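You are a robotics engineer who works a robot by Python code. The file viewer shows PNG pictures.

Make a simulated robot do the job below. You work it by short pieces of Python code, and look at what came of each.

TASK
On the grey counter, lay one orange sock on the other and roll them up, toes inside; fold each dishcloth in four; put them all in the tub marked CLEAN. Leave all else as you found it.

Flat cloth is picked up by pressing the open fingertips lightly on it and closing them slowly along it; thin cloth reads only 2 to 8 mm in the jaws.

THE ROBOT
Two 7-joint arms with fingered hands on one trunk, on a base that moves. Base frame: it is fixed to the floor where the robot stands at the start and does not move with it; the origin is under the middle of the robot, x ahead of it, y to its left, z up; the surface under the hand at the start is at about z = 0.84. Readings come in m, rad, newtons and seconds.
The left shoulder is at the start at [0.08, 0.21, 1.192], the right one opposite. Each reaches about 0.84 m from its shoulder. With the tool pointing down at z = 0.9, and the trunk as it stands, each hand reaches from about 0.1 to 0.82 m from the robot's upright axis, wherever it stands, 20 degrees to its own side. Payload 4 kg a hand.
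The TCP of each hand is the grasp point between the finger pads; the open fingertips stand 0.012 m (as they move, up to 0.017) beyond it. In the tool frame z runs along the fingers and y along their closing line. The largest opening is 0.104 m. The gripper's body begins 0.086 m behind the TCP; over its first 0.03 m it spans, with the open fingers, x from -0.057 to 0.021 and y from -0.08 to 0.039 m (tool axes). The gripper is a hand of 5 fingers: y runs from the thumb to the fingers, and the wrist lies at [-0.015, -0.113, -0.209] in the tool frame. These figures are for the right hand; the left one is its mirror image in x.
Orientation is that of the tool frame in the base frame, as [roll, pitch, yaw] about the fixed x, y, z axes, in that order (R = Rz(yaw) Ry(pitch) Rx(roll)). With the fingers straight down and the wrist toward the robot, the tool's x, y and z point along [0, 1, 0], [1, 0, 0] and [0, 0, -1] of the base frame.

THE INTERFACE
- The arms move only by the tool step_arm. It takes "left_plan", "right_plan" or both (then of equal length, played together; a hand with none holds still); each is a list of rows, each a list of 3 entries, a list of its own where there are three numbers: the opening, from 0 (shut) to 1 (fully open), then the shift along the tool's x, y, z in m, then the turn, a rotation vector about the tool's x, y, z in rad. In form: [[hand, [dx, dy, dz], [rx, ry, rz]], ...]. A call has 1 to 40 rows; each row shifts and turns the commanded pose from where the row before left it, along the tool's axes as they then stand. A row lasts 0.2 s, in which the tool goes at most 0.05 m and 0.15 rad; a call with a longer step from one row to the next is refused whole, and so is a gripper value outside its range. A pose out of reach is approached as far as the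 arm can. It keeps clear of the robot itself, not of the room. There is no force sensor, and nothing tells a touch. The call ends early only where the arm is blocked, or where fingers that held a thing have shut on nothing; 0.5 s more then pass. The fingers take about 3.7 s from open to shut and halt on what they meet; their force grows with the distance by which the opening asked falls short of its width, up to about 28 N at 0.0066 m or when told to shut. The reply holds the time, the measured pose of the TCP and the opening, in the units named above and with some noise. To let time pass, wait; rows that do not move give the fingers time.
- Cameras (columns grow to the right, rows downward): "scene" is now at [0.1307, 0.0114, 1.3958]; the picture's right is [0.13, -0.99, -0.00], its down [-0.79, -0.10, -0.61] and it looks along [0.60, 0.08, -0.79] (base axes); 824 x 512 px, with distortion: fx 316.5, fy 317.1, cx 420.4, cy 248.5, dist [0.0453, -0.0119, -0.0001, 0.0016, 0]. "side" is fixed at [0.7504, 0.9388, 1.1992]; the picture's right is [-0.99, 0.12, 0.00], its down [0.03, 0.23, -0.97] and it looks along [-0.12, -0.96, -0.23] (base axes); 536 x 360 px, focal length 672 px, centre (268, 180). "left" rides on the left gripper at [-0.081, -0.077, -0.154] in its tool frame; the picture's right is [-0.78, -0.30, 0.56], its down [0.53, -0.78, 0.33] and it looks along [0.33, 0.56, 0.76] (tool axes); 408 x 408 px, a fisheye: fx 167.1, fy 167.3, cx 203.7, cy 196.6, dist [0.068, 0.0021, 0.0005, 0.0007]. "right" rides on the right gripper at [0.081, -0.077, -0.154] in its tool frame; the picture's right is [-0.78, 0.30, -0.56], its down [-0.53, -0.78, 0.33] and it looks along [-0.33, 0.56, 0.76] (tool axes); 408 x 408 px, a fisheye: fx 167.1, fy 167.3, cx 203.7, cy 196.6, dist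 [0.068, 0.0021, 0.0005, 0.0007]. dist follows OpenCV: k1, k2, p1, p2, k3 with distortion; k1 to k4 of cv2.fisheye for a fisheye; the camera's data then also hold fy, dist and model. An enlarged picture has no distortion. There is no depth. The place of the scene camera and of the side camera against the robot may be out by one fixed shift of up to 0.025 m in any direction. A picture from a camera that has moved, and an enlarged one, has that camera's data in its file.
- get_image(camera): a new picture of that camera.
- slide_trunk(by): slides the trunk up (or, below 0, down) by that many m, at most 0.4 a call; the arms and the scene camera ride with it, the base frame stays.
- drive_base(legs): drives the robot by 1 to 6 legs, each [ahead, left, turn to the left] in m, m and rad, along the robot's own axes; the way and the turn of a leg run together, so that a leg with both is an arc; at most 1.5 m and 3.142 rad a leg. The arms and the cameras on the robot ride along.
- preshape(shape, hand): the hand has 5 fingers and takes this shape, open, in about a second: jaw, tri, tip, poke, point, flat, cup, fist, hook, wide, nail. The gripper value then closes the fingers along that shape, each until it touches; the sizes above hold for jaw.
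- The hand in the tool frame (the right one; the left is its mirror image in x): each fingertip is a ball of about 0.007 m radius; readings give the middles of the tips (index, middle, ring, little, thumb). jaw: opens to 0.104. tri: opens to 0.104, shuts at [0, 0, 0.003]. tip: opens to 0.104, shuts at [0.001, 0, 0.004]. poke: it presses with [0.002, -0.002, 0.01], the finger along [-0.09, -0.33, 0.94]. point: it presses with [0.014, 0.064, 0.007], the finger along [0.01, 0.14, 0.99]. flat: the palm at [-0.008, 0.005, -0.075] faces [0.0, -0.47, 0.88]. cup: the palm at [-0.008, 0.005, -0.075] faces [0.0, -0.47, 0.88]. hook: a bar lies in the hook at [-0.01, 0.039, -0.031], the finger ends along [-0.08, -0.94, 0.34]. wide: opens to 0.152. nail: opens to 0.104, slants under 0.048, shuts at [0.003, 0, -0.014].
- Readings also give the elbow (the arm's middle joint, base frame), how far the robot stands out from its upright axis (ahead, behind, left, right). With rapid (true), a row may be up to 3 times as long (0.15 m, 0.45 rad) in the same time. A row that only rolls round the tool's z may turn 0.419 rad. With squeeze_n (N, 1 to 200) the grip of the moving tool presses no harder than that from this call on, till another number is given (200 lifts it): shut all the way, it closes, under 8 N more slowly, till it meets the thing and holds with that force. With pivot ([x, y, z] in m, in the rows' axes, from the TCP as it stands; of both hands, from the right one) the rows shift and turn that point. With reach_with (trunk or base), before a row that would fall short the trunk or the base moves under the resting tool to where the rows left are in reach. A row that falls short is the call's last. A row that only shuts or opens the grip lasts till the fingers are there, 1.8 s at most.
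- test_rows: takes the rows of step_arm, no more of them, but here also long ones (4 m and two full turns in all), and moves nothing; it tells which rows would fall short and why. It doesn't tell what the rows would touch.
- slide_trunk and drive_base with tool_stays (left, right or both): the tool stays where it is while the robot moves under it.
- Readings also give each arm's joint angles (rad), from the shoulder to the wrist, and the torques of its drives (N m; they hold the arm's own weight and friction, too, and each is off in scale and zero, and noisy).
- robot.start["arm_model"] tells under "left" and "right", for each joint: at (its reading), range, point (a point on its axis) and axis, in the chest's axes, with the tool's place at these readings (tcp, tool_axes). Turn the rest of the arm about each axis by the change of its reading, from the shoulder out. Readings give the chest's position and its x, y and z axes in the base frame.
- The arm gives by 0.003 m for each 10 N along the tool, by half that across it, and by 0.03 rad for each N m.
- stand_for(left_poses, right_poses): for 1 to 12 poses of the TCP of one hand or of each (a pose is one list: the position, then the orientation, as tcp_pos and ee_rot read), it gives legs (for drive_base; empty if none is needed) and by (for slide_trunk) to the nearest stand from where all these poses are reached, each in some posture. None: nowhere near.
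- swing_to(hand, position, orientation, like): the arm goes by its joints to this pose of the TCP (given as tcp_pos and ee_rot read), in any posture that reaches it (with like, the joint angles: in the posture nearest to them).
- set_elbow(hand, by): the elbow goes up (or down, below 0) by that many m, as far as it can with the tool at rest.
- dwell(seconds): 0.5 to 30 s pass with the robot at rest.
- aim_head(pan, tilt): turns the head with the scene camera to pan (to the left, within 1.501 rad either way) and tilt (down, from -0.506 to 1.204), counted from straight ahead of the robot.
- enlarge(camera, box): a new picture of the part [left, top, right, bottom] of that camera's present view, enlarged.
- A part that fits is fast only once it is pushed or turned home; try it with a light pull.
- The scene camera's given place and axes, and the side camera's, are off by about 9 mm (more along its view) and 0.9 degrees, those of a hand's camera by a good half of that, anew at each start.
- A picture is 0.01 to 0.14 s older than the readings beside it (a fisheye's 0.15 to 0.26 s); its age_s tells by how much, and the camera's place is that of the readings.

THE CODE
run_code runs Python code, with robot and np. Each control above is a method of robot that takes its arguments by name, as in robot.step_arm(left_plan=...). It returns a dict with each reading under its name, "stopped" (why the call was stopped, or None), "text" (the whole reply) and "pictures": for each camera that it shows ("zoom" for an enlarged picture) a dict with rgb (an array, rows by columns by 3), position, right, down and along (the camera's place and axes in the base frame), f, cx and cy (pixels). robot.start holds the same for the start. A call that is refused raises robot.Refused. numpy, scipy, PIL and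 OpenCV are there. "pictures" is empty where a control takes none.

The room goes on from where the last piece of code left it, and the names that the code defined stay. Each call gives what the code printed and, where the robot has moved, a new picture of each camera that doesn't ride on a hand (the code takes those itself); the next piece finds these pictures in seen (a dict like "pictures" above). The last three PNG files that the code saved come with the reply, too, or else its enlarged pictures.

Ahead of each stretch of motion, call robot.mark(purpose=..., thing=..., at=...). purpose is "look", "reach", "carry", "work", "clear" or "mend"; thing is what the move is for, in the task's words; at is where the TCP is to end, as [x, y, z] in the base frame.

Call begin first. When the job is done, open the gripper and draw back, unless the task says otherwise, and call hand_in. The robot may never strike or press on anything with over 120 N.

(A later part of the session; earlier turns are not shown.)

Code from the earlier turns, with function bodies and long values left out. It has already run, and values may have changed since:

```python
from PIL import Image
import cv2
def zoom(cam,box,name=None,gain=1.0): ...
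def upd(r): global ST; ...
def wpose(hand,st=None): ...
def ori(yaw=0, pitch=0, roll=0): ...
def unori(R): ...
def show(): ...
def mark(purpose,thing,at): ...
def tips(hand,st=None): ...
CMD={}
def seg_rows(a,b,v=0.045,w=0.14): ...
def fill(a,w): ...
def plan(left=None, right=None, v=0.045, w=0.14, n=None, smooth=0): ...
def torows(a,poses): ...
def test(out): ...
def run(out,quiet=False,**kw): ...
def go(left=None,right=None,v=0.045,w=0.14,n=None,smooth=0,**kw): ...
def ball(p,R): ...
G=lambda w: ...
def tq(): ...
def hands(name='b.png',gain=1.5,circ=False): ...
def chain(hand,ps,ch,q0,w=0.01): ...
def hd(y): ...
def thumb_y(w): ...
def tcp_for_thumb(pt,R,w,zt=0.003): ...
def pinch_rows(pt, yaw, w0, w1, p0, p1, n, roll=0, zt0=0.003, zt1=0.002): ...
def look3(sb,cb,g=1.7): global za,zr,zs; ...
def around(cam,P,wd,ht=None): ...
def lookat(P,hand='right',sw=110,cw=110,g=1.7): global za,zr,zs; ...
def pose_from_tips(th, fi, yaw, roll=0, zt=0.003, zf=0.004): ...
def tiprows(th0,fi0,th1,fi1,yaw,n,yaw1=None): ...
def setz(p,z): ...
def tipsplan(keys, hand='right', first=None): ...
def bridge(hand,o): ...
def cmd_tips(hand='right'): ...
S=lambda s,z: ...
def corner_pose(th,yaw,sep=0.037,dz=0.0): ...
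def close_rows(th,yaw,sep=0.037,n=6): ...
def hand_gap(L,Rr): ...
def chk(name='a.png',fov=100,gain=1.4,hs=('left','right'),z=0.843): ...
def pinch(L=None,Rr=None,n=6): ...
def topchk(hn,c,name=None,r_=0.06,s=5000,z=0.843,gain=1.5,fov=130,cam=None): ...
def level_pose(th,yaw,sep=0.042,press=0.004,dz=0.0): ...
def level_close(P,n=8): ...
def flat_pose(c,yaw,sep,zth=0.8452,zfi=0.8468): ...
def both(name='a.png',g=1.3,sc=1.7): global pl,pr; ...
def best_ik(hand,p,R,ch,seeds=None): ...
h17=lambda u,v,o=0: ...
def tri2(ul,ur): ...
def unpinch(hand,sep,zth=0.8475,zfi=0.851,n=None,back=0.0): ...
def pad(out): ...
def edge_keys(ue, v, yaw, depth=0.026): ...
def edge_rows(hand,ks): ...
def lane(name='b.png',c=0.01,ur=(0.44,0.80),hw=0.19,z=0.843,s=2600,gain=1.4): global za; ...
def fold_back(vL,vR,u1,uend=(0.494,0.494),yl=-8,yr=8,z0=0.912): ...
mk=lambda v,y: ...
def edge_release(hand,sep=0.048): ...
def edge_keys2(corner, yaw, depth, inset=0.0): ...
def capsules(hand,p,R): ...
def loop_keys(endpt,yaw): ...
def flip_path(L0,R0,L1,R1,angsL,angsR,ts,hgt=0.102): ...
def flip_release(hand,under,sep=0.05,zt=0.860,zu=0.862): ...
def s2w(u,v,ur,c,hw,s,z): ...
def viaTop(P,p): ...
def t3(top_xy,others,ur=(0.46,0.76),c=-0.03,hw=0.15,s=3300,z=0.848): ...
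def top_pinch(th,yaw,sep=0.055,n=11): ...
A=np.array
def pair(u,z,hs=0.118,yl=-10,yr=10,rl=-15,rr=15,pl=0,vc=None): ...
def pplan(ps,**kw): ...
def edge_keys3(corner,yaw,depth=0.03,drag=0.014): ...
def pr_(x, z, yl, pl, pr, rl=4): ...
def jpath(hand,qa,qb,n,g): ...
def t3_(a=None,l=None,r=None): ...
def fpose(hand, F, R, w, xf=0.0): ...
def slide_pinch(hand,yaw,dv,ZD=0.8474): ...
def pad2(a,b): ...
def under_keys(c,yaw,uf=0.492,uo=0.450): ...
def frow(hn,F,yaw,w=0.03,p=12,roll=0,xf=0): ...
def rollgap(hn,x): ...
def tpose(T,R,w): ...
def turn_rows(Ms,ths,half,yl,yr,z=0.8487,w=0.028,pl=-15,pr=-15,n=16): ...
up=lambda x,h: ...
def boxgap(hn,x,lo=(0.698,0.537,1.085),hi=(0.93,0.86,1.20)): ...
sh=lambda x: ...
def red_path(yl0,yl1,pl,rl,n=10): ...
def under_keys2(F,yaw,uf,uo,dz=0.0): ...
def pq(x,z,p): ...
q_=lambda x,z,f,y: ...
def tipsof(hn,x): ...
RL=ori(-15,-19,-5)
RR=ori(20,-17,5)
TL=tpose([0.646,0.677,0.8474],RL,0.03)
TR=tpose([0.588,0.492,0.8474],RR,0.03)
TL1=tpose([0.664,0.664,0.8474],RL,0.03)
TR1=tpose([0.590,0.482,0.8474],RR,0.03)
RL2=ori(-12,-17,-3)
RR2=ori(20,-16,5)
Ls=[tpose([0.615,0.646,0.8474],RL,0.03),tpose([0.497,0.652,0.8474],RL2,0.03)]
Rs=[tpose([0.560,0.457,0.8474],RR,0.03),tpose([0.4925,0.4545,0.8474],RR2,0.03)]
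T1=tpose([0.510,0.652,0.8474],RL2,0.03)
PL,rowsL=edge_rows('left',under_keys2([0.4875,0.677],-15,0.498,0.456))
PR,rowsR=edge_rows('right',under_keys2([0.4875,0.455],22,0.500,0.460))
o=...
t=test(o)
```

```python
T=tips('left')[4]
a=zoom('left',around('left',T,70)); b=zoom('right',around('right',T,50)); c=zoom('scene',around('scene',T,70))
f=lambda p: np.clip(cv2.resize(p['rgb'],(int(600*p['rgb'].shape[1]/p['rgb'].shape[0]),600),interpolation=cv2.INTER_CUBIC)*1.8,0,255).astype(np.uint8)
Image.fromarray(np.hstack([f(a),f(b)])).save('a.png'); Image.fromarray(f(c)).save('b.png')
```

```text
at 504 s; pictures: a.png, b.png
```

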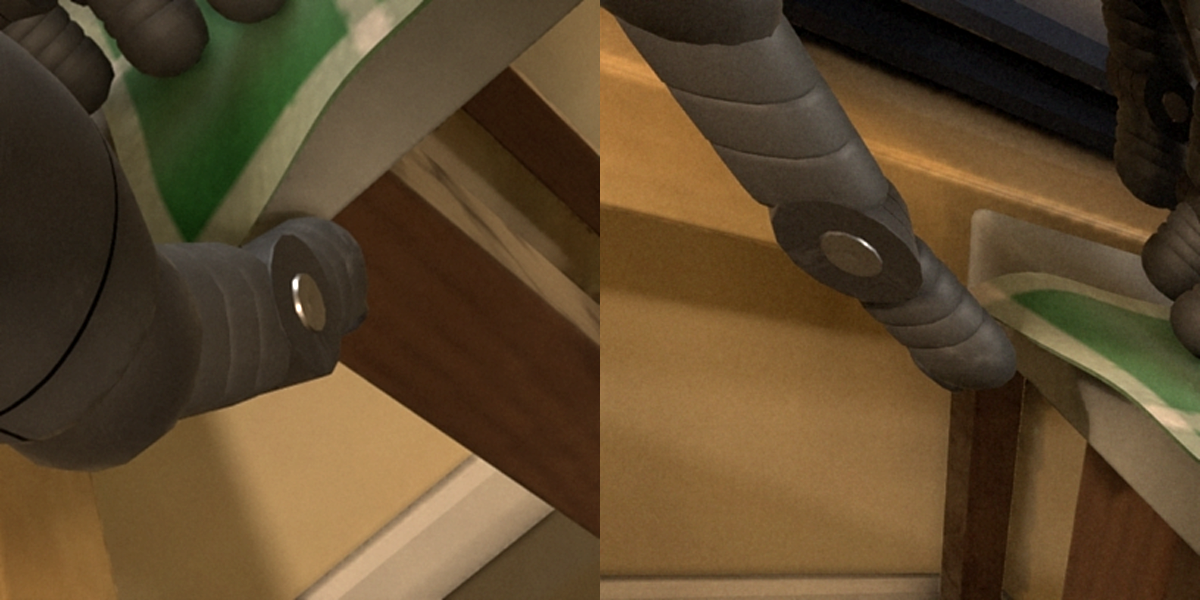

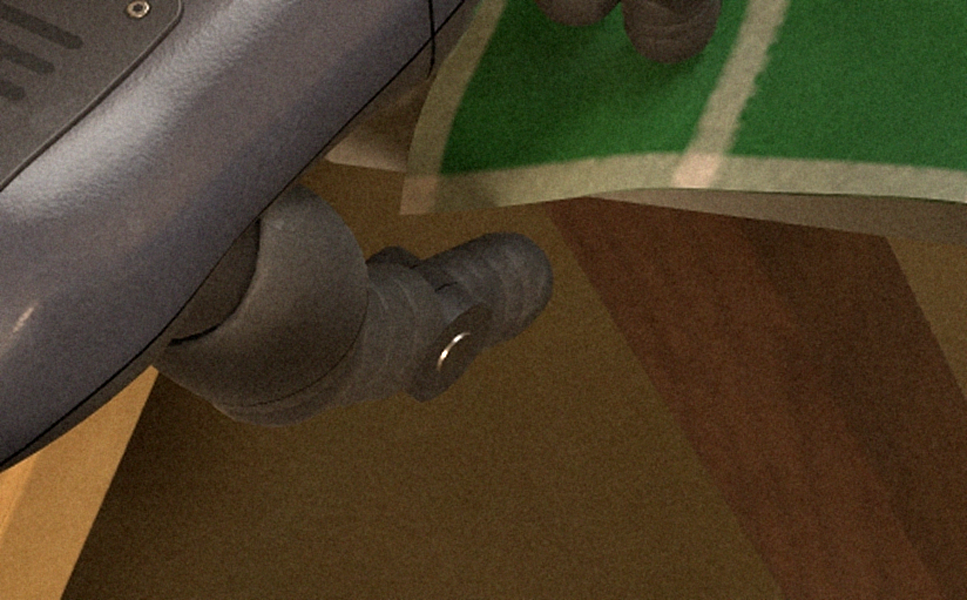

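```python
ksL=under_keys2([0.4875,0.677],-15,0.498,0.456)
d=hd(-15); c=A([0.4875,0.677,0]); Lf=lambda u,z: setz(c+d*(u-c[0])/d[0],z)
ksL=[ksL[0],(Lf(0.459,0.8295),Lf(0.498,0.8477),-15,1),(Lf(0.467,0.832),Lf(0.4975,0.8477),-15,2)]+ksL[-2:]
_,rowsL=edge_rows('left',ksL)
o=pad2(rowsL,rowsR)
for k in o: o[k]=o[k]+[(o[k][-1][0],o[k][-1][1],0)]
t=test(o); print(t[:60],len(o['left']),[unori(x[1])[1].round(0) for x in o['left']])
if t.startswith('every'):
    mark('reach','green dishcloth',o['left'][-1][0]); run(o)
    VC=0.567
    l,r=pair(0.484,0.875,0.112,-13,18,-4,4,-12)
    o=pplan([(l,r)],v=0.012); t=test(o); print(t[:60])
    mark('work','green dishcloth',l[0]); run(o); show()
    a=zoom('left',around('left',wpose('left')[0],110)); b=zoom('right',around('right',wpose('right')[0],110))
    Image.fromarray(np.hstack([f(a),f(b)])).save('a.png')
    lane('b.png',c=0.56,ur=(0.44,0.82),hw=0.22,s=2200)
```

```text
every row is in reach
left fingertips at the last pose, as n 10 [np.float64(-26.0), np.float64(-27.0), np.float64(-28.0), np.float64(-27.0), np.float64(-26.0), np.float64(-24.0), np.float64(-23.0), np.float64(-21.0), np.float64(-21.0), np.float64(-21.0)]
left at [0.4796 0.6765 0.8502] [-15.3 -21.1   0.1] err mm [ 0.3 -2.7  0.7] rot 0.008 w 0.0074 q [ 1.64  1.25 -2.51  1.85 -1.06 -0.35  2.13]
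right at [0.479  0.4512 0.8503] [ 21.9 -20.8   0.3] err mm [ 0.1 -0.4  0.8] rot 0.005 w 0.0075 q [ 0.3   0.94 -2.18  1.74 -0.29 -1.24  1.82]
every row is in reach
left fingertips at the last pose, as n
left at [0.4839 0.6769 0.8751] [-13.1 -12.   -3.9] err mm [-0.1 -2.1  0.1] rot 0.002 w 0.0051 q [ 1.39  1.52 -2.5   1.93 -0.62 -0.36  2.11]
right at [0.4848 0.4544 0.8762] [ 18.1 -12.    4.1] err mm [ 0.8 -0.6  1.2] rot 0.003 w 0.0075 q [ 0.31  1.01 -2.02  1.8   0.01 -1.22  1.68]
left [0.4839 0.6769 0.8751] [-13.1 -12.   -3.9] w 0.0051 q [ 1.39  1.52 -2.5   1.93 -0.62 -0.36  2.11] elb [0.2  0.9  1.27]
right [0.4848 0.4544 0.8762] [ 18.1 -12.    4.1] w 0.0075 q [ 0.31  1.01 -2.02  1.8   0.01 -1.22  1.68] elb [0.4  0.09 1.12]
base [0.078 0.393] -0.006 chest z 1.2684 t 508.6 stopped None
at 509 s; pictures: scene, side, a.png, b.png
```

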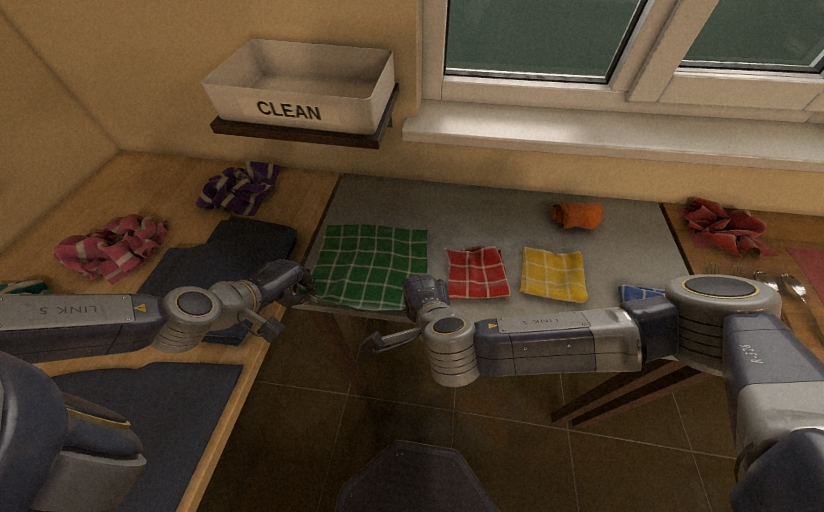

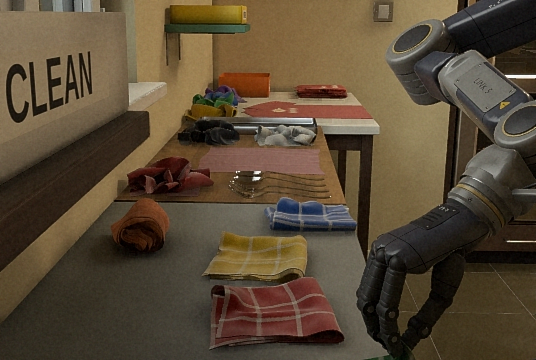

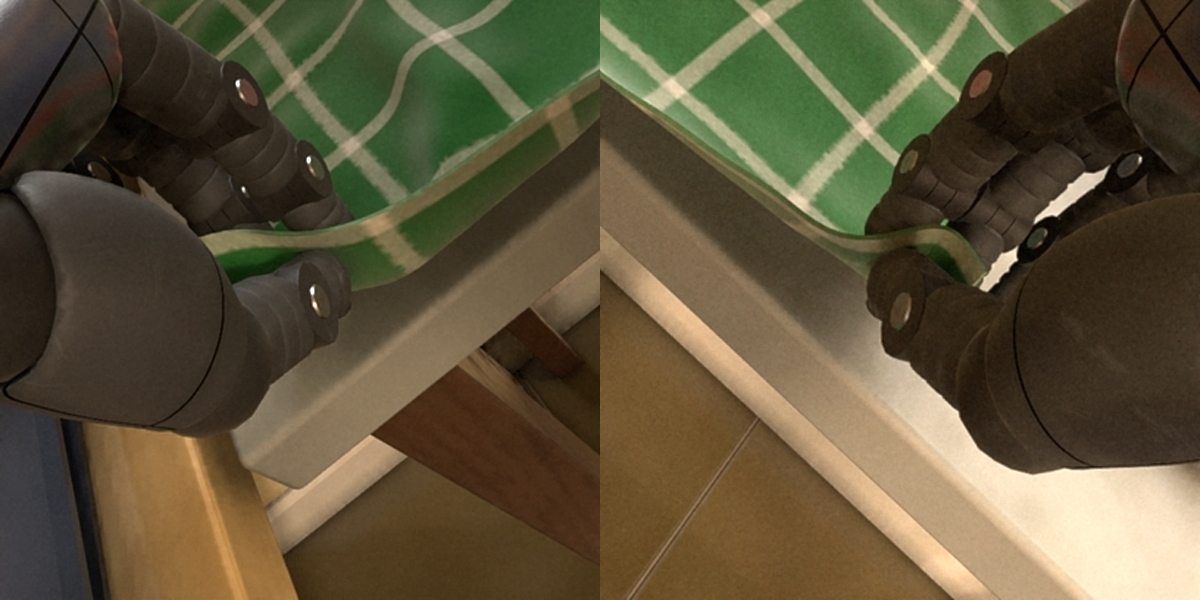

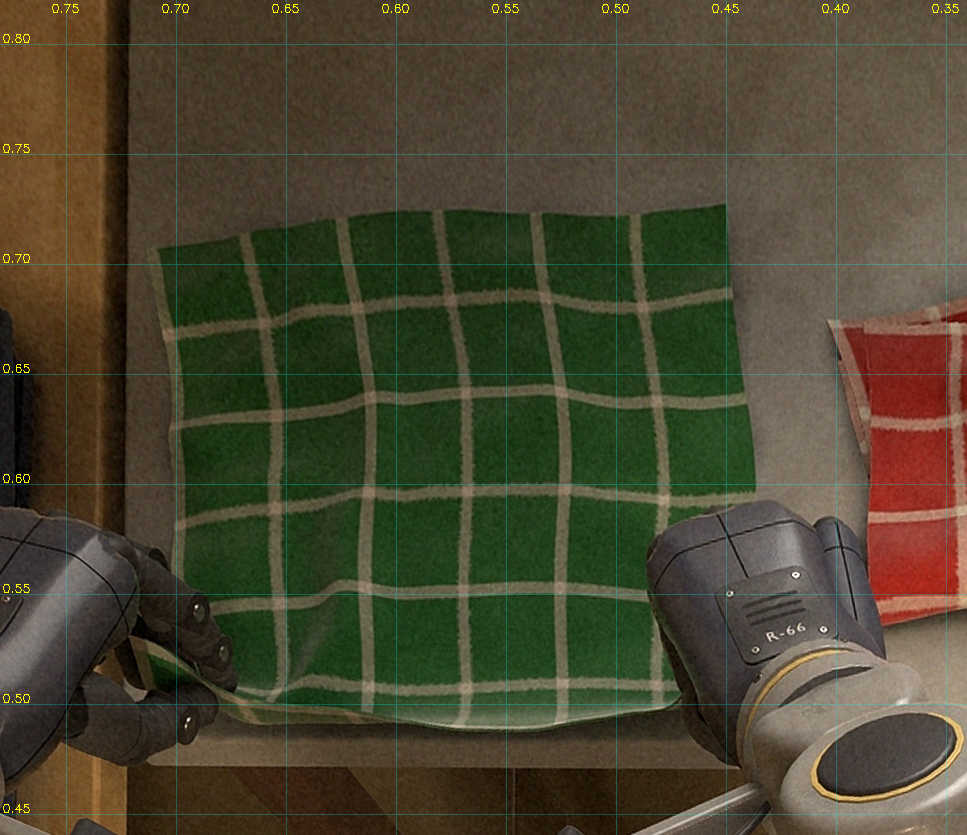

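```python
VC=0.569
ps=[pair(0.486,0.925,0.1135,-12,14,-8,8,-4),pair(0.496,0.953,0.1145,-10,12,-10,10,2),pair(0.517,0.953,0.1145,-10,10,-10,10,4)]
o=pplan(ps,v=0.018,smooth=1); t=test(o); print(t[:60],min(hand_gap(a,b) for a,b in zip(o['left'],o['right'])))
if t.startswith('every'):
    mark('work','green dishcloth',ps[-1][0][0]); run(o); show()
    a=topchk('left',[0.66,0.69,0],r_=0.07,s=5000,z=0.843,fov=150); b=topchk('right',[0.66,0.46,0],r_=0.07,s=5000,z=0.843,fov=150)
    Image.fromarray(np.hstack([a,b])).save('a.png')
    lane('b.png',c=0.56,ur=(0.44,0.82),hw=0.22,s=2200)
```

```text
every row is in reach
left fingertips at the last pose, as n 0.09
left at [0.5168 0.6809 0.9528] [-10.2   3.9  -9.9] err mm [-0.2 -2.6 -0.2] rot 0.004 w 0.0051 q [ 1.39  1.59 -2.    1.89  1.34 -0.57  0.48]
right at [0.5172 0.454  0.9544] [10.1  3.8 10.3] err mm [ 0.2 -0.5  1.4] rot 0.006 w 0.0074 q [ 0.3   1.2  -1.66  1.77  0.65 -1.28  1.46]
left [0.5168 0.6809 0.9528] [-10.2   3.9  -9.9] w 0.0051 q [ 1.39  1.59 -2.    1.89  1.34 -0.57  0.48] elb [0.2  0.9  1.28]
right [0.5172 0.454  0.9544] [10.1  3.8 10.3] w 0.0074 q [ 0.3   1.2  -1.66  1.77  0.65 -1.28  1.46] elb [0.42 0.08 1.16]
base [0.078 0.393] -0.006 chest z 1.2681 t 512.3 stopped None
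at 512 s; pictures: scene, side, a.png, b.png
```

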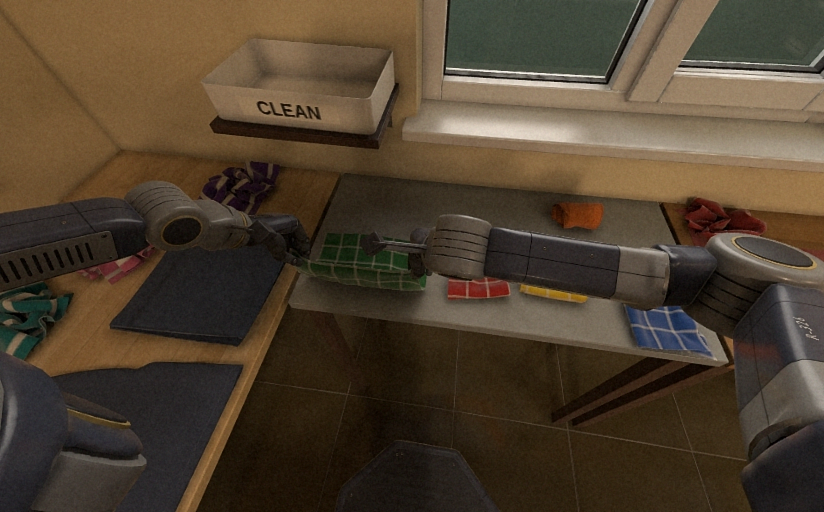

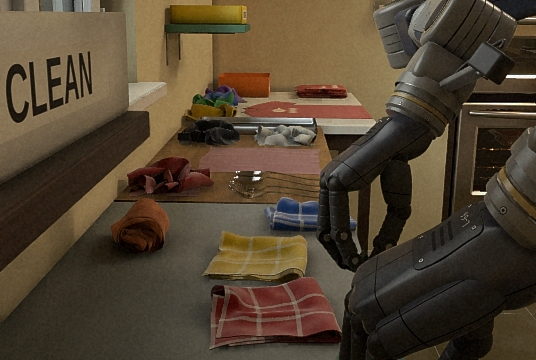

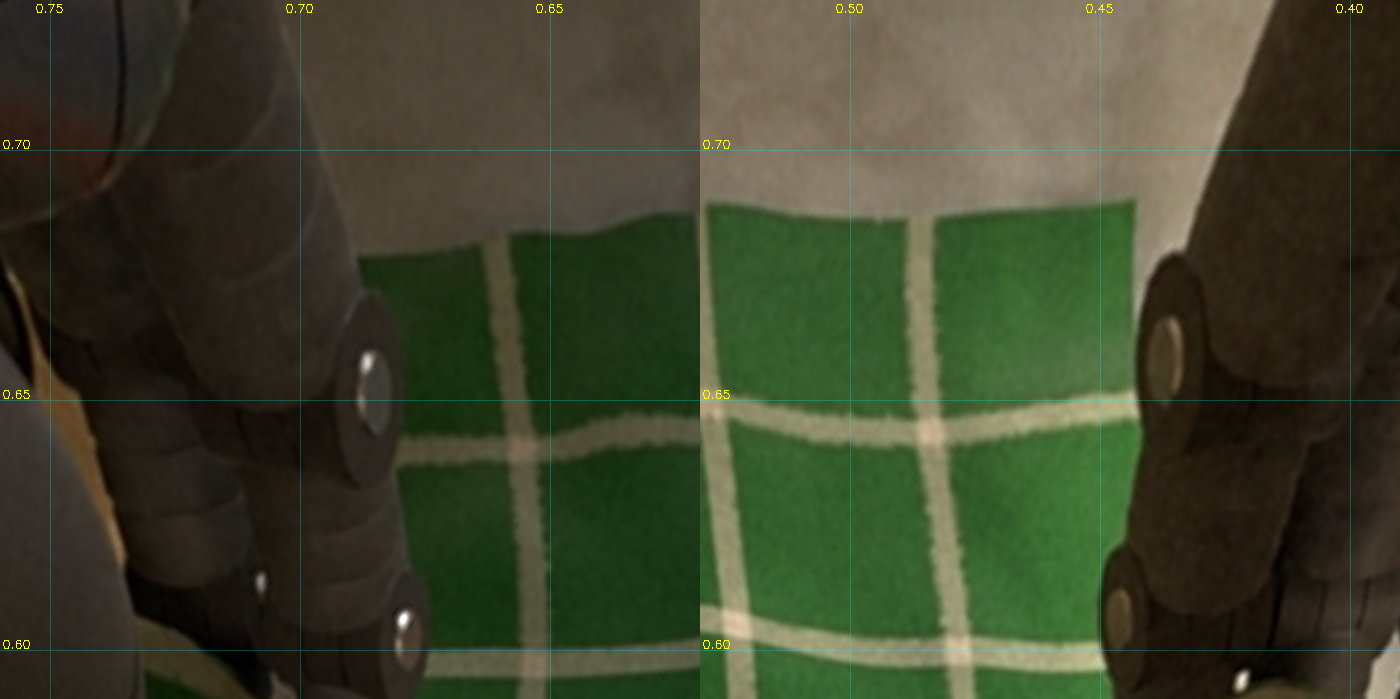

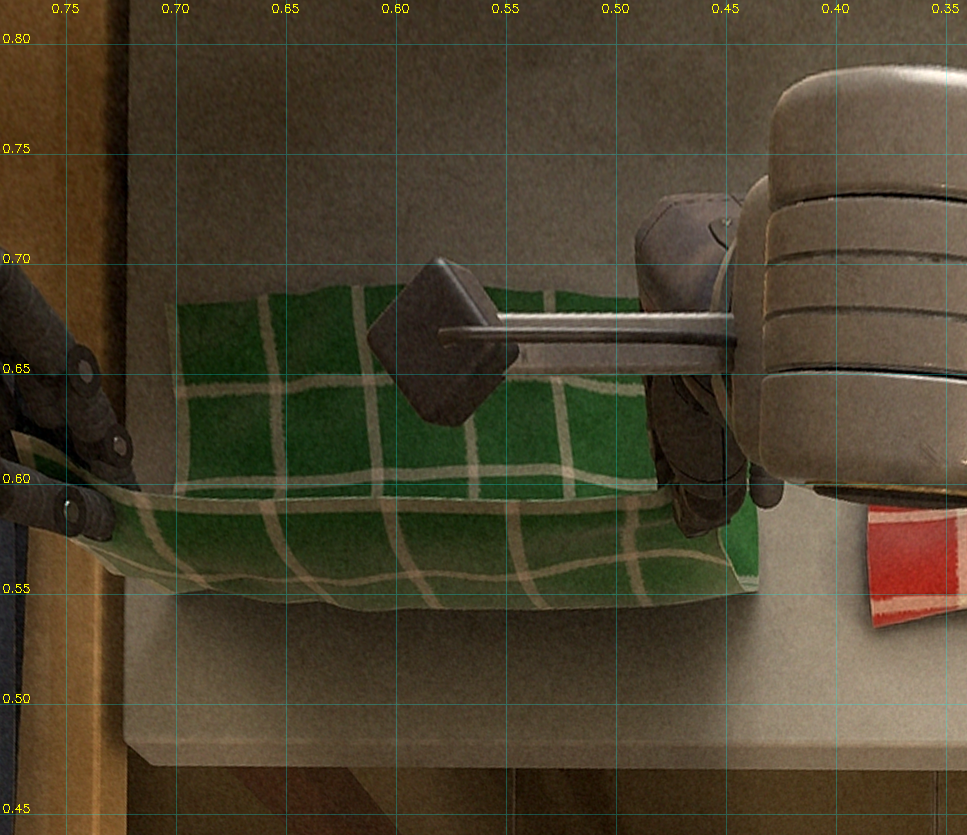

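```python
EL=A([0.656,0.6885]); ER=A([0.674,0.460])
ps=[]
for xb,z,pL,pR in [(0.112,0.953,6,8),(0.075,0.932,9,12),(0.04,0.902,12,16),(0.016,0.878,14,19),(0,0.862,16,20)]:
    k=xb/0.15
    ps.append(((A([EL[0]-xb*0.95,EL[1]-0.004*k,z]),ori(-8+6*(1-k),pL,-8+6*(1-k)),0),(A([ER[0]-xb*1.02,ER[1]-0.005*k,z]),ori(10,pR,10-7*(1-k)),0)))
o=pplan(ps,v=0.016,smooth=1); t=test(o)
print(t[:60],min(hand_gap(a,b) for a,b in zip(o['left'],o['right'])),[boxgap('left',a) for a in o['left']],min(boxgap('right',a) for a in o['right']))
```

```text
every row is in reach
left fingertips at the last pose, as n 0.026 [0.124, 0.113, 0.103, 0.093, 0.085, 0.078, 0.075, 0.074, 0.075, 0.069, 0.063, 0.055, 0.043, 0.032] 0.043
at 512 s; pictures: scene, side
```

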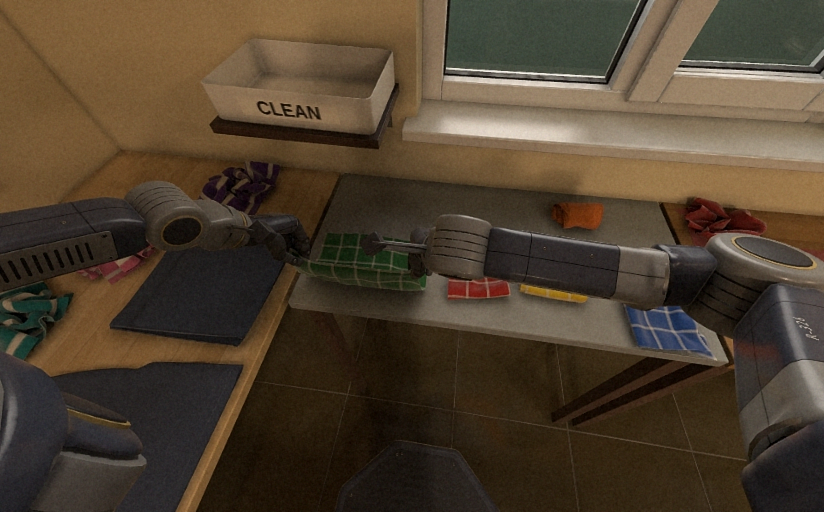

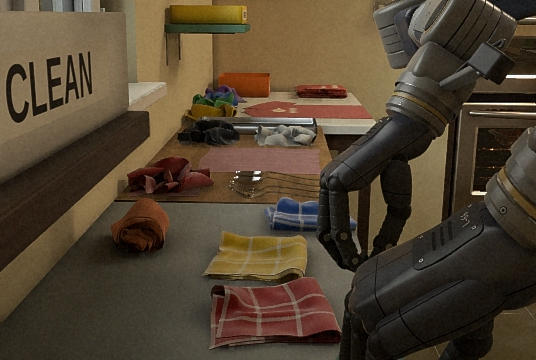

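```python
ps=[]
for xb,z,pL,pR in [(0.112,0.953,6,8),(0.075,0.932,9,12),(0.04,0.902,11,16),(0.016,0.878,13,19),(0,0.862,14,20)]:
    k=xb/0.15
    ps.append(((A([EL[0]-xb*0.95,EL[1]-0.004*k,z]),ori(-10,pL,-10+6*(1-k)),0),(A([ER[0]-xb*1.02,ER[1]-0.005*k,z]),ori(10+5*(1-k),pR,10-5*(1-k)),0)))
o=pplan(ps,v=0.016,smooth=1); t=test(o)
g_=min(hand_gap(a,b) for a,b in zip(o['left'],o['right'])); b_=min(boxgap('left',a) for a in o['left'])
print(t[:60],g_,b_)
if t.startswith('every') and g_>0.025 and b_>0.025:
    mark('work','green dishcloth',ps[-1][0][0]); run(o); show()
    a=topchk('left',[0.65,0.68,0],r_=0.07,s=5000,z=0.846,fov=150); b=topchk('right',[0.66,0.46,0],r_=0.07,s=5000,z=0.846,fov=150)
    Image.fromarray(np.hstack([a,b])).save('a.png')
    lane('b.png',c=0.56,ur=(0.44,0.82),hw=0.22,s=2200)
```

```text
every row is in reach
left fingertips at the last pose, as n 0.051 0.035
left at [0.6556 0.6854 0.8613] [-10.2  13.9  -4.1] err mm [-0.4 -3.1 -0.7] rot 0.004 w 0.0 q [ 0.82  1.39 -1.97  1.12  1.56 -0.72  0.2 ]
right at [0.6747 0.4603 0.8625] [14.8 20.   5.5] err mm [0.7 0.3 0.5] rot 0.01 w 0.0 q [-0.15  1.22 -1.44  0.57  1.19 -1.03  0.55]
left [0.6556 0.6854 0.8613] [-10.2  13.9  -4.1] w 0.0 q [ 0.82  1.39 -1.97  1.12  1.56 -0.72  0.2 ] elb [0.35 0.83 1.22]
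right [0.6747 0.4603 0.8625] [14.8 20.   5.5] w 0.0 q [-0.15  1.22 -1.44  0.57  1.19 -1.03  0.55] elb [0.44 0.21 1.16]
base [0.078 0.393] -0.006 chest z 1.2676 t 515.7 stopped None
at 516 s; pictures: scene, side, a.png, b.png
```

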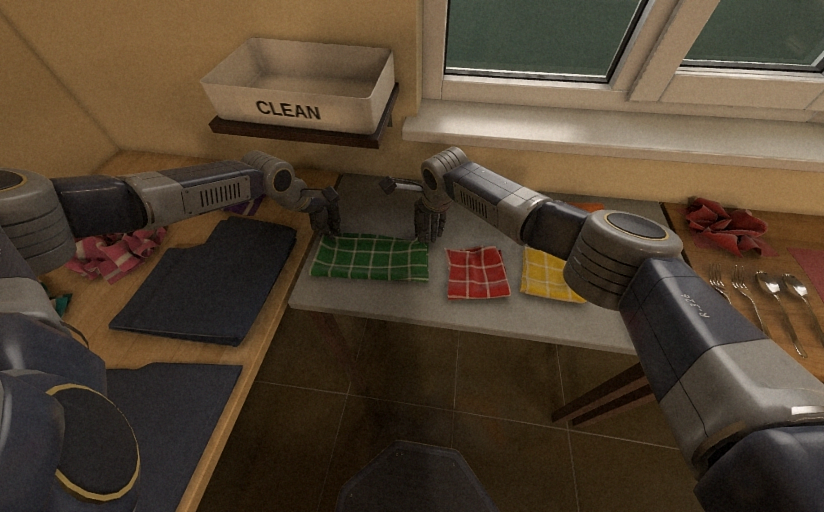

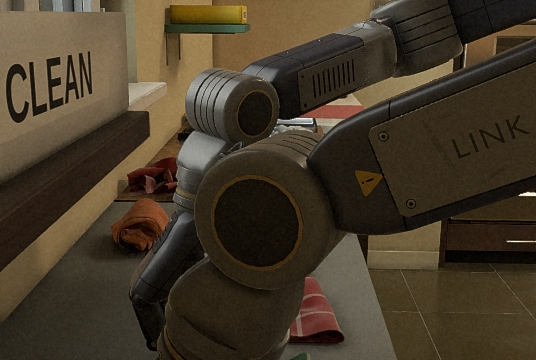

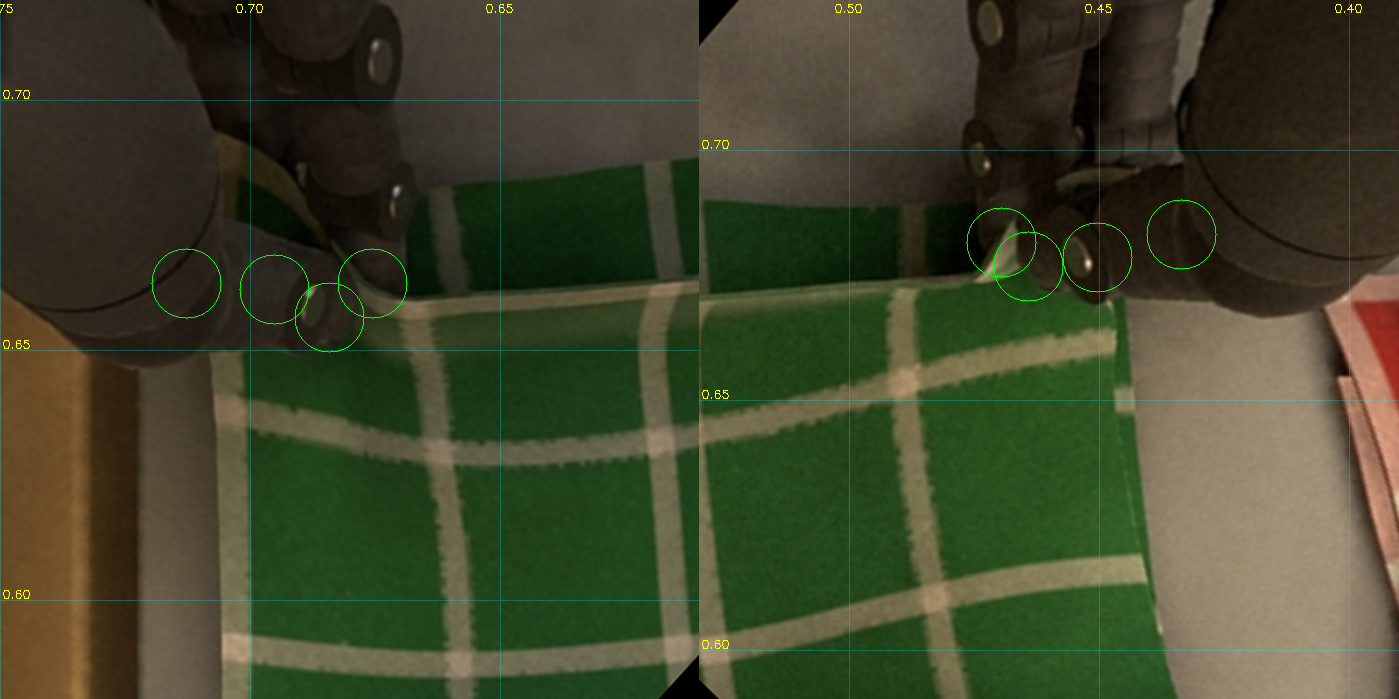

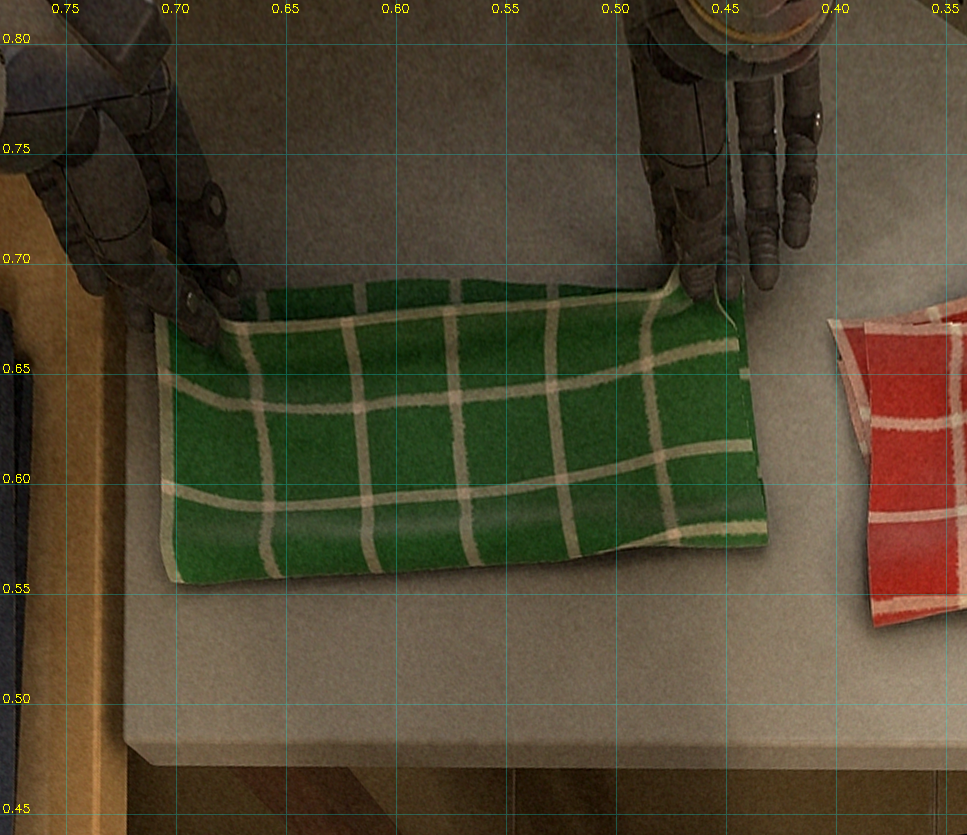

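```python
def rel_rows(hn,yaw,back=0.0,zt=(0.855,0.853),zf=(0.8585,0.864),ds=(0.028,0.042)):
    T,F=cmd_tips(hn); d=hd(yaw); T1=T-d*back
    ks=[(T,F,unori(CMD[hn][1])[0],0),(setz(T1,zt[0]),setz(T1+d*ds[0],zf[0]),yaw,3),(setz(T1,zt[1]),setz(T1+d*ds[1],zf[1]),yaw,3)]
    return tipsplan(ks)
print(cmd_tips('left'),cmd_tips('right'))
rL=rel_rows('left',-13,ds=(0.03,0.046)); rR=rel_rows('right',20,0.005)
o=pad2(rL,rR)
print([unori(x[1]).round(0) for x in o['left']], [boxgap('left',x) for x in o['left']],[hand_gap(a,b) for a,b in zip(o['left'],o['right'])]); print(test(o)[:60])
```

```text
(array([0.6467, 0.6899, 0.8613]), array([0.6626, 0.687 , 0.8562])) (array([0.6648, 0.4578, 0.8623]), array([0.6799, 0.4619, 0.8555]))
[array([-11.,   7.,  -0.]), array([-11.,   2.,   0.]), array([-12.,  -2.,   0.]), array([-12.,  -6.,  -0.]), array([-13.,  -9.,   0.]), array([-13., -11.,  -0.]), array([-13., -13.,   0.]), array([-13., -15.,   0.]), array([-13., -15.,   0.])] [0.062, 0.081, 0.094, 0.102, 0.105, 0.105, 0.105, 0.105, 0.105] [np.float64(0.035), np.float64(0.044), np.float64(0.052), np.float64(0.059), np.float64(0.066), np.float64(0.071), np.float64(0.073), np.float64(0.074), np.float64(0.075)]
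every row is in reach
left fingertips at the last pose, as n
at 516 s; pictures: scene, side
```

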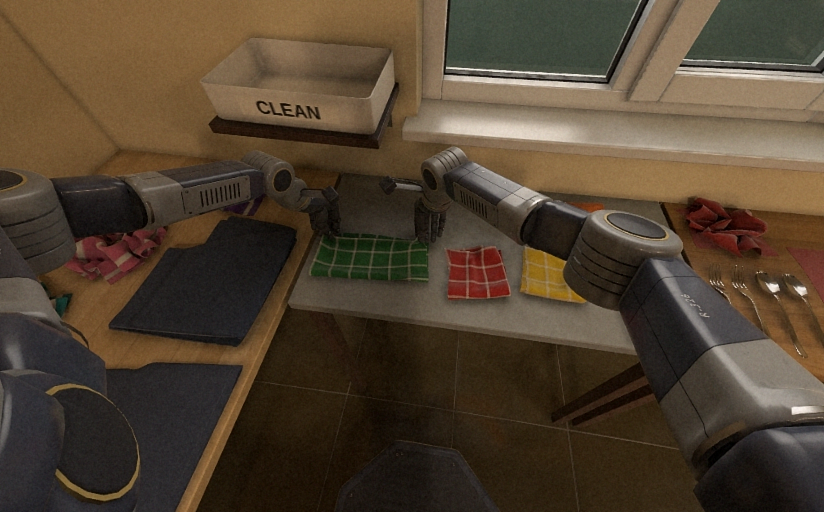

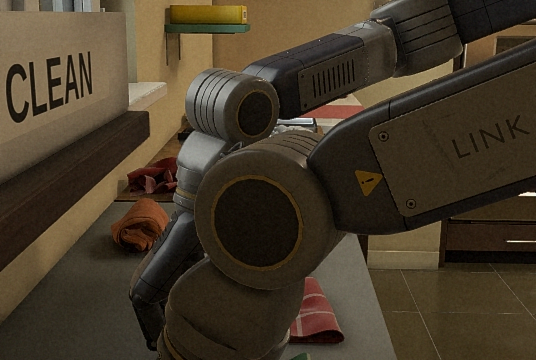

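```python
mark('clear','green dishcloth',o['left'][-1][0]); run(o,quiet=True)
TL=tpose([0.619,0.683,0.8484],ori(-10,-16,0),0.026); TR=tpose([0.629,0.459,0.8484],ori(14,-16,0),0.026)
o=plan(left=[up(CMD['left'],0.024),up(TL,0.032)],right=[up(CMD['right'],0.024),up(TR,0.032)],v=0.02); t=test(o); print(t[:50],min(hand_gap(a,b) for a,b in zip(o['left'],o['right'])))
mark('reach','green dishcloth',TL[0]); run(o); show()
a=topchk('left',[0.63,0.67,0],r_=0.09,s=4000,z=0.846,fov=170); b=topchk('right',[0.63,0.47,0],r_=0.09,s=4000,z=0.846,fov=170)
Image.fromarray(np.hstack([a,b])).save('a.png')
lane('b.png',c=0.52,ur=(0.44,0.82),hw=0.26,s=2200)
```

```text
Traceback (most recent call last):
  File "code227", line 1, in <module>
    mark('clear','green dishcloth',o['left'][-1][0]); run(o,quiet=True)
                                                      ~~~^^^^^^^^^^^^^^
  File "code13", line 53, in run
    r=upd(robot.step_arm(**a,**kw))
          ~~~~~~~~~~~~~~^^^^^^^^^^
Refused: row 1 steps farther than a row can; nothing moved
at 516 s; pictures: scene, side
```

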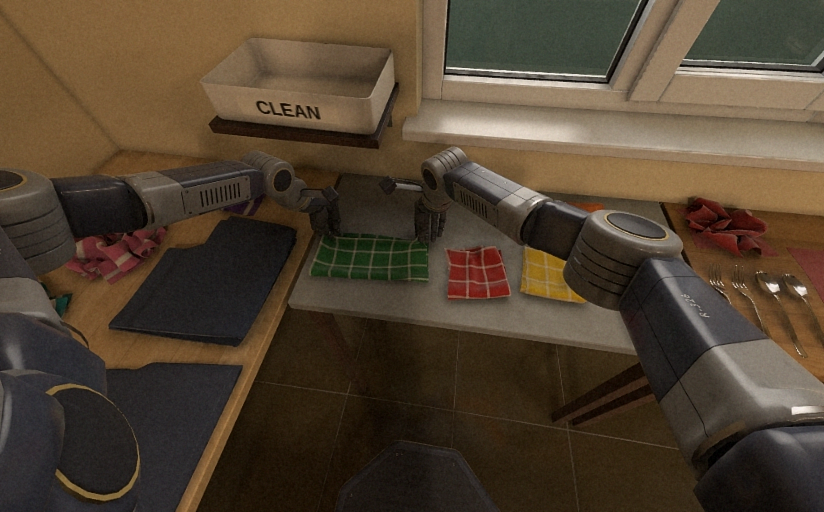

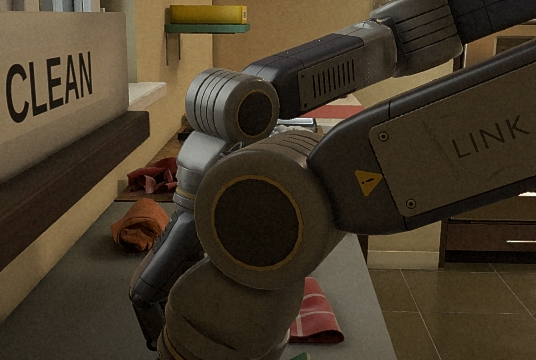

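```python
o=pad2(rL,rR); o=plan(left=o['left'],right=o['right']); print(len(o['left']),min(hand_gap(a,b) for a,b in zip(o['left'],o['right'])))
mark('clear','green dishcloth',o['left'][-1][0]); run(o,quiet=True)
TL=tpose([0.619,0.683,0.8484],ori(-10,-16,0),0.026); TR=tpose([0.629,0.459,0.8484],ori(14,-16,0),0.026)
o=plan(left=[up(CMD['left'],0.024),up(TL,0.032)],right=[up(CMD['right'],0.024),up(TR,0.032)],v=0.02); t=test(o); print(t[:50],min(hand_gap(a,b) for a,b in zip(o['left'],o['right'])))
mark('reach','green dishcloth',TL[0]); run(o); show()
a=topchk('left',[0.63,0.67,0],r_=0.09,s=4000,z=0.846,fov=170); b=topchk('right',[0.63,0.47,0],r_=0.09,s=4000,z=0.846,fov=170)
Image.fromarray(np.hstack([a,b])).save('a.png')
lane('b.png',c=0.52,ur=(0.44,0.82),hw=0.26,s=2200)
```

```text
10 0.035
every row is in reach
left fingertips at the last  0.047
left at [0.6375 0.677  0.8896] [ -9.9 -16.    0.1] err mm [-0.4 -2.7  0.6] rot 0.003 w 0.0266 q [ 1.27  1.08 -1.88  1.58  0.5  -0.45  0.68]
right at [0.6482 0.4611 0.8902] [ 13.6 -16.    0.3] err mm [ 0.6 -2.5  1.2] rot 0.007 w 0.0254 q [ 0.17  1.06 -1.72  1.33  0.14 -0.98  1.44]
left [0.6375 0.677  0.8896] [ -9.9 -16.    0.1] w 0.0266 q [ 1.27  1.08 -1.88  1.58  0.5  -0.45  0.68] elb [0.22 0.86 1.13]
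right [0.6482 0.4611 0.8902] [ 13.6 -16.    0.3] w 0.0254 q [ 0.17  1.06 -1.72  1.33  0.14 -0.98  1.44] elb [0.41 0.12 1.12]
base [0.078 0.393] -0.006 chest z 1.2687 t 519.4 stopped None
at 519 s; pictures: scene, side, a.png, b.png
```

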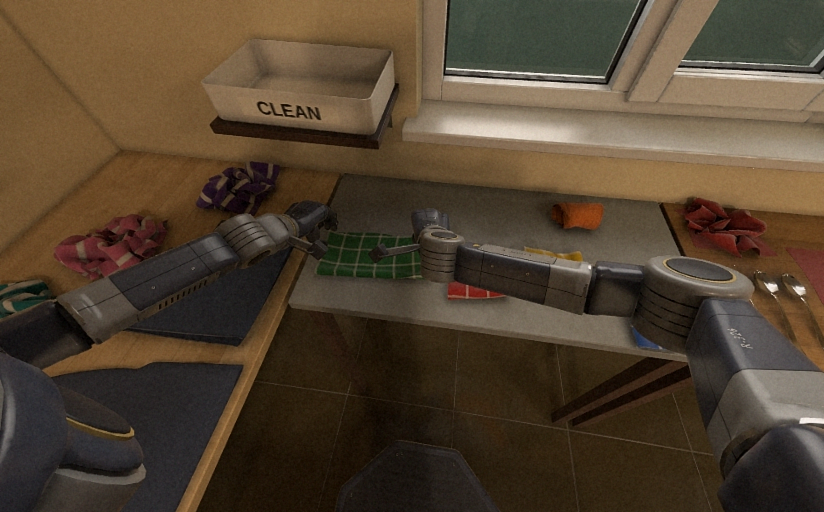

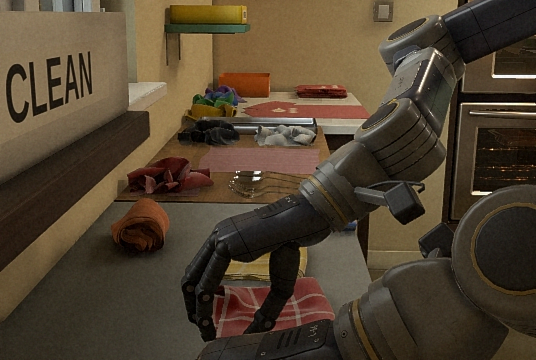

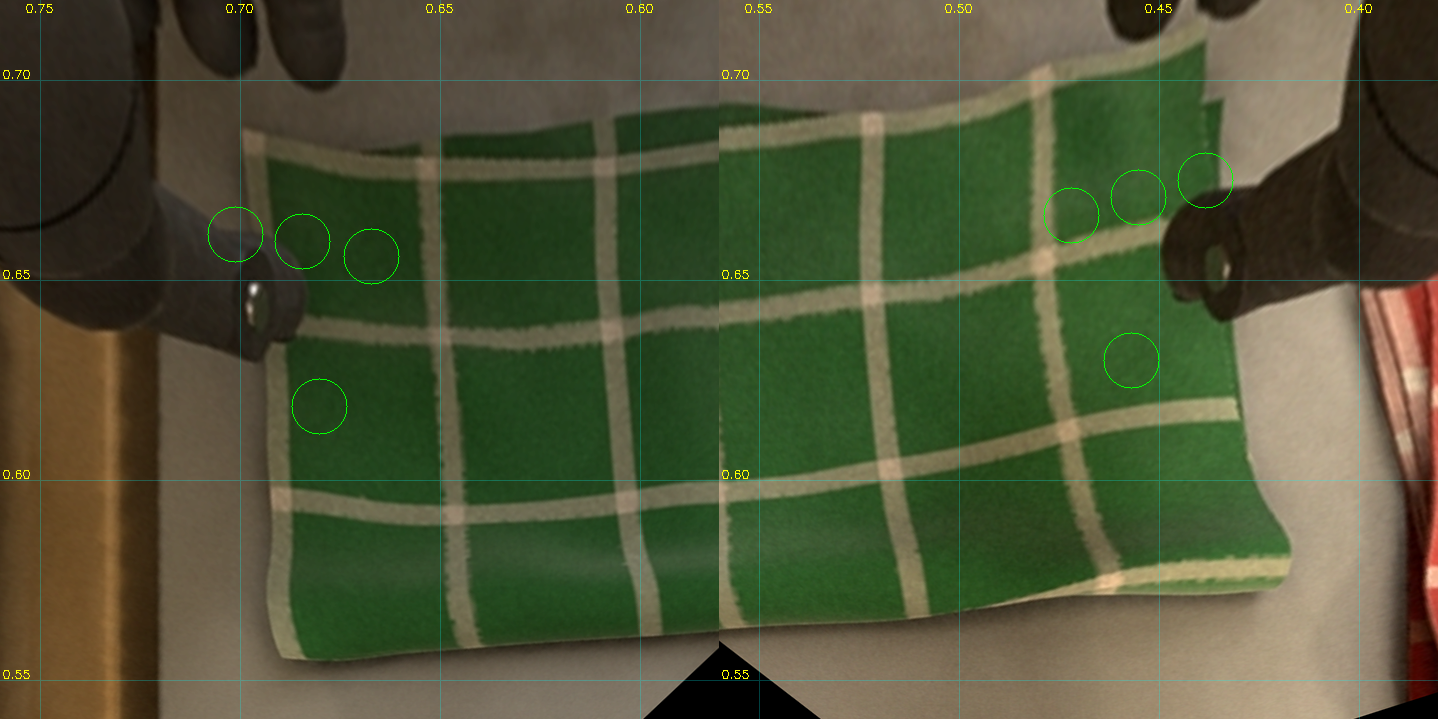

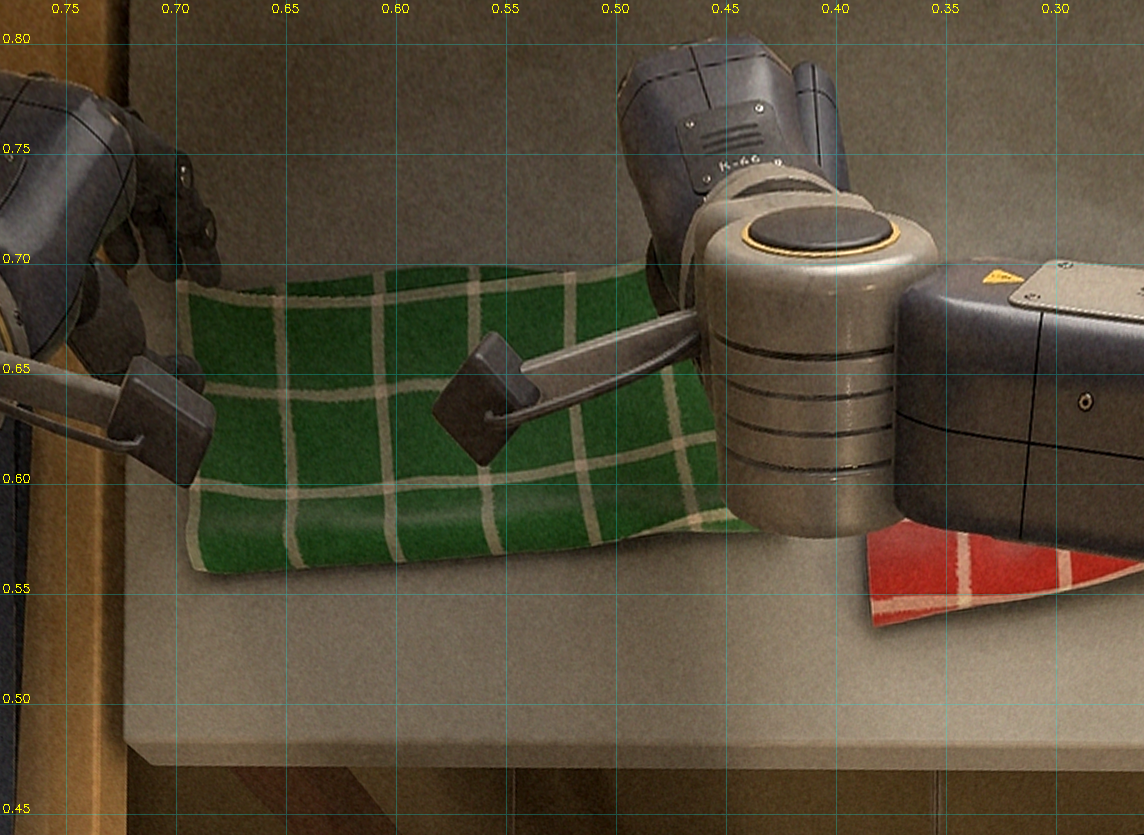

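```python
Ms=[(0.629,0.5635),(0.633,0.568),(0.632,0.557),(0.622,0.528),(0.602,0.494)]
L,Rr=turn_rows(Ms,(94,180),0.110,(-10,-22),(14,28),z=0.8484,w=0.024,pl=-16,pr=-16,n=17)
from scipy.interpolate import CubicSpline
cs=CubicSpline(np.linspace(0,1,5),Ms); C0=A([[0.574,0.422],[0.71,0.436],[0.687,0.70],[0.556,0.69]])-Ms[0]
for t_ in np.linspace(0,1,9):
    a=np.radians(86*t_); Rm=A([[np.cos(a),-np.sin(a)],[np.sin(a),np.cos(a)]]); print((cs(t_)+C0@Rm.T).round(3).tolist())
o1=plan(left=[up(L[0],0.012),L[0]],right=[up(Rr[0],0.012),Rr[0]],v=[0.02,0.008])
o={'left':o1['left']+L[1:],'right':o1['right']+Rr[1:]}
g_=[float(hand_gap(a,b)) for a,b in zip(o['left'],o['right'])]; print(g_,min(boxgap('left',a) for a in o['left']),min(boxgap('right',a) for a in o['right'])); t=test(o); print(t[:60])
print(max(seg_rows(a,b) for a,b in zip(L[:-1],L[1:])))
```

```text
[[0.574, 0.422], [0.71, 0.436], [0.687, 0.7], [0.556, 0.69]]
[[0.604, 0.418], [0.735, 0.457], [0.663, 0.712], [0.536, 0.678]]
[[0.634, 0.416], [0.755, 0.479], [0.637, 0.716], [0.519, 0.659]]
[[0.662, 0.416], [0.77, 0.5], [0.61, 0.711], [0.504, 0.633]]
[[0.688, 0.416], [0.778, 0.519], [0.581, 0.696], [0.492, 0.6]]
[[0.71, 0.416], [0.779, 0.534], [0.552, 0.672], [0.483, 0.56]]
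[[0.726, 0.417], [0.772, 0.546], [0.524, 0.639], [0.476, 0.517]]
[[0.736, 0.421], [0.757, 0.556], [0.496, 0.601], [0.472, 0.472]]
[[0.739, 0.429], [0.735, 0.566], [0.47, 0.561], [0.471, 0.43]]
[0.045, 0.043, 0.043, 0.043, 0.049, 0.055, 0.064, 0.073, 0.082, 0.088, 0.078, 0.068, 0.06, 0.052, 0.045, 0.04, 0.037, 0.036, 0.035, 0.03, 0.027] 0.103 0.11
every row is in reach
left fingertips at the last pose, as n
1
at 519 s; pictures: scene, side
```

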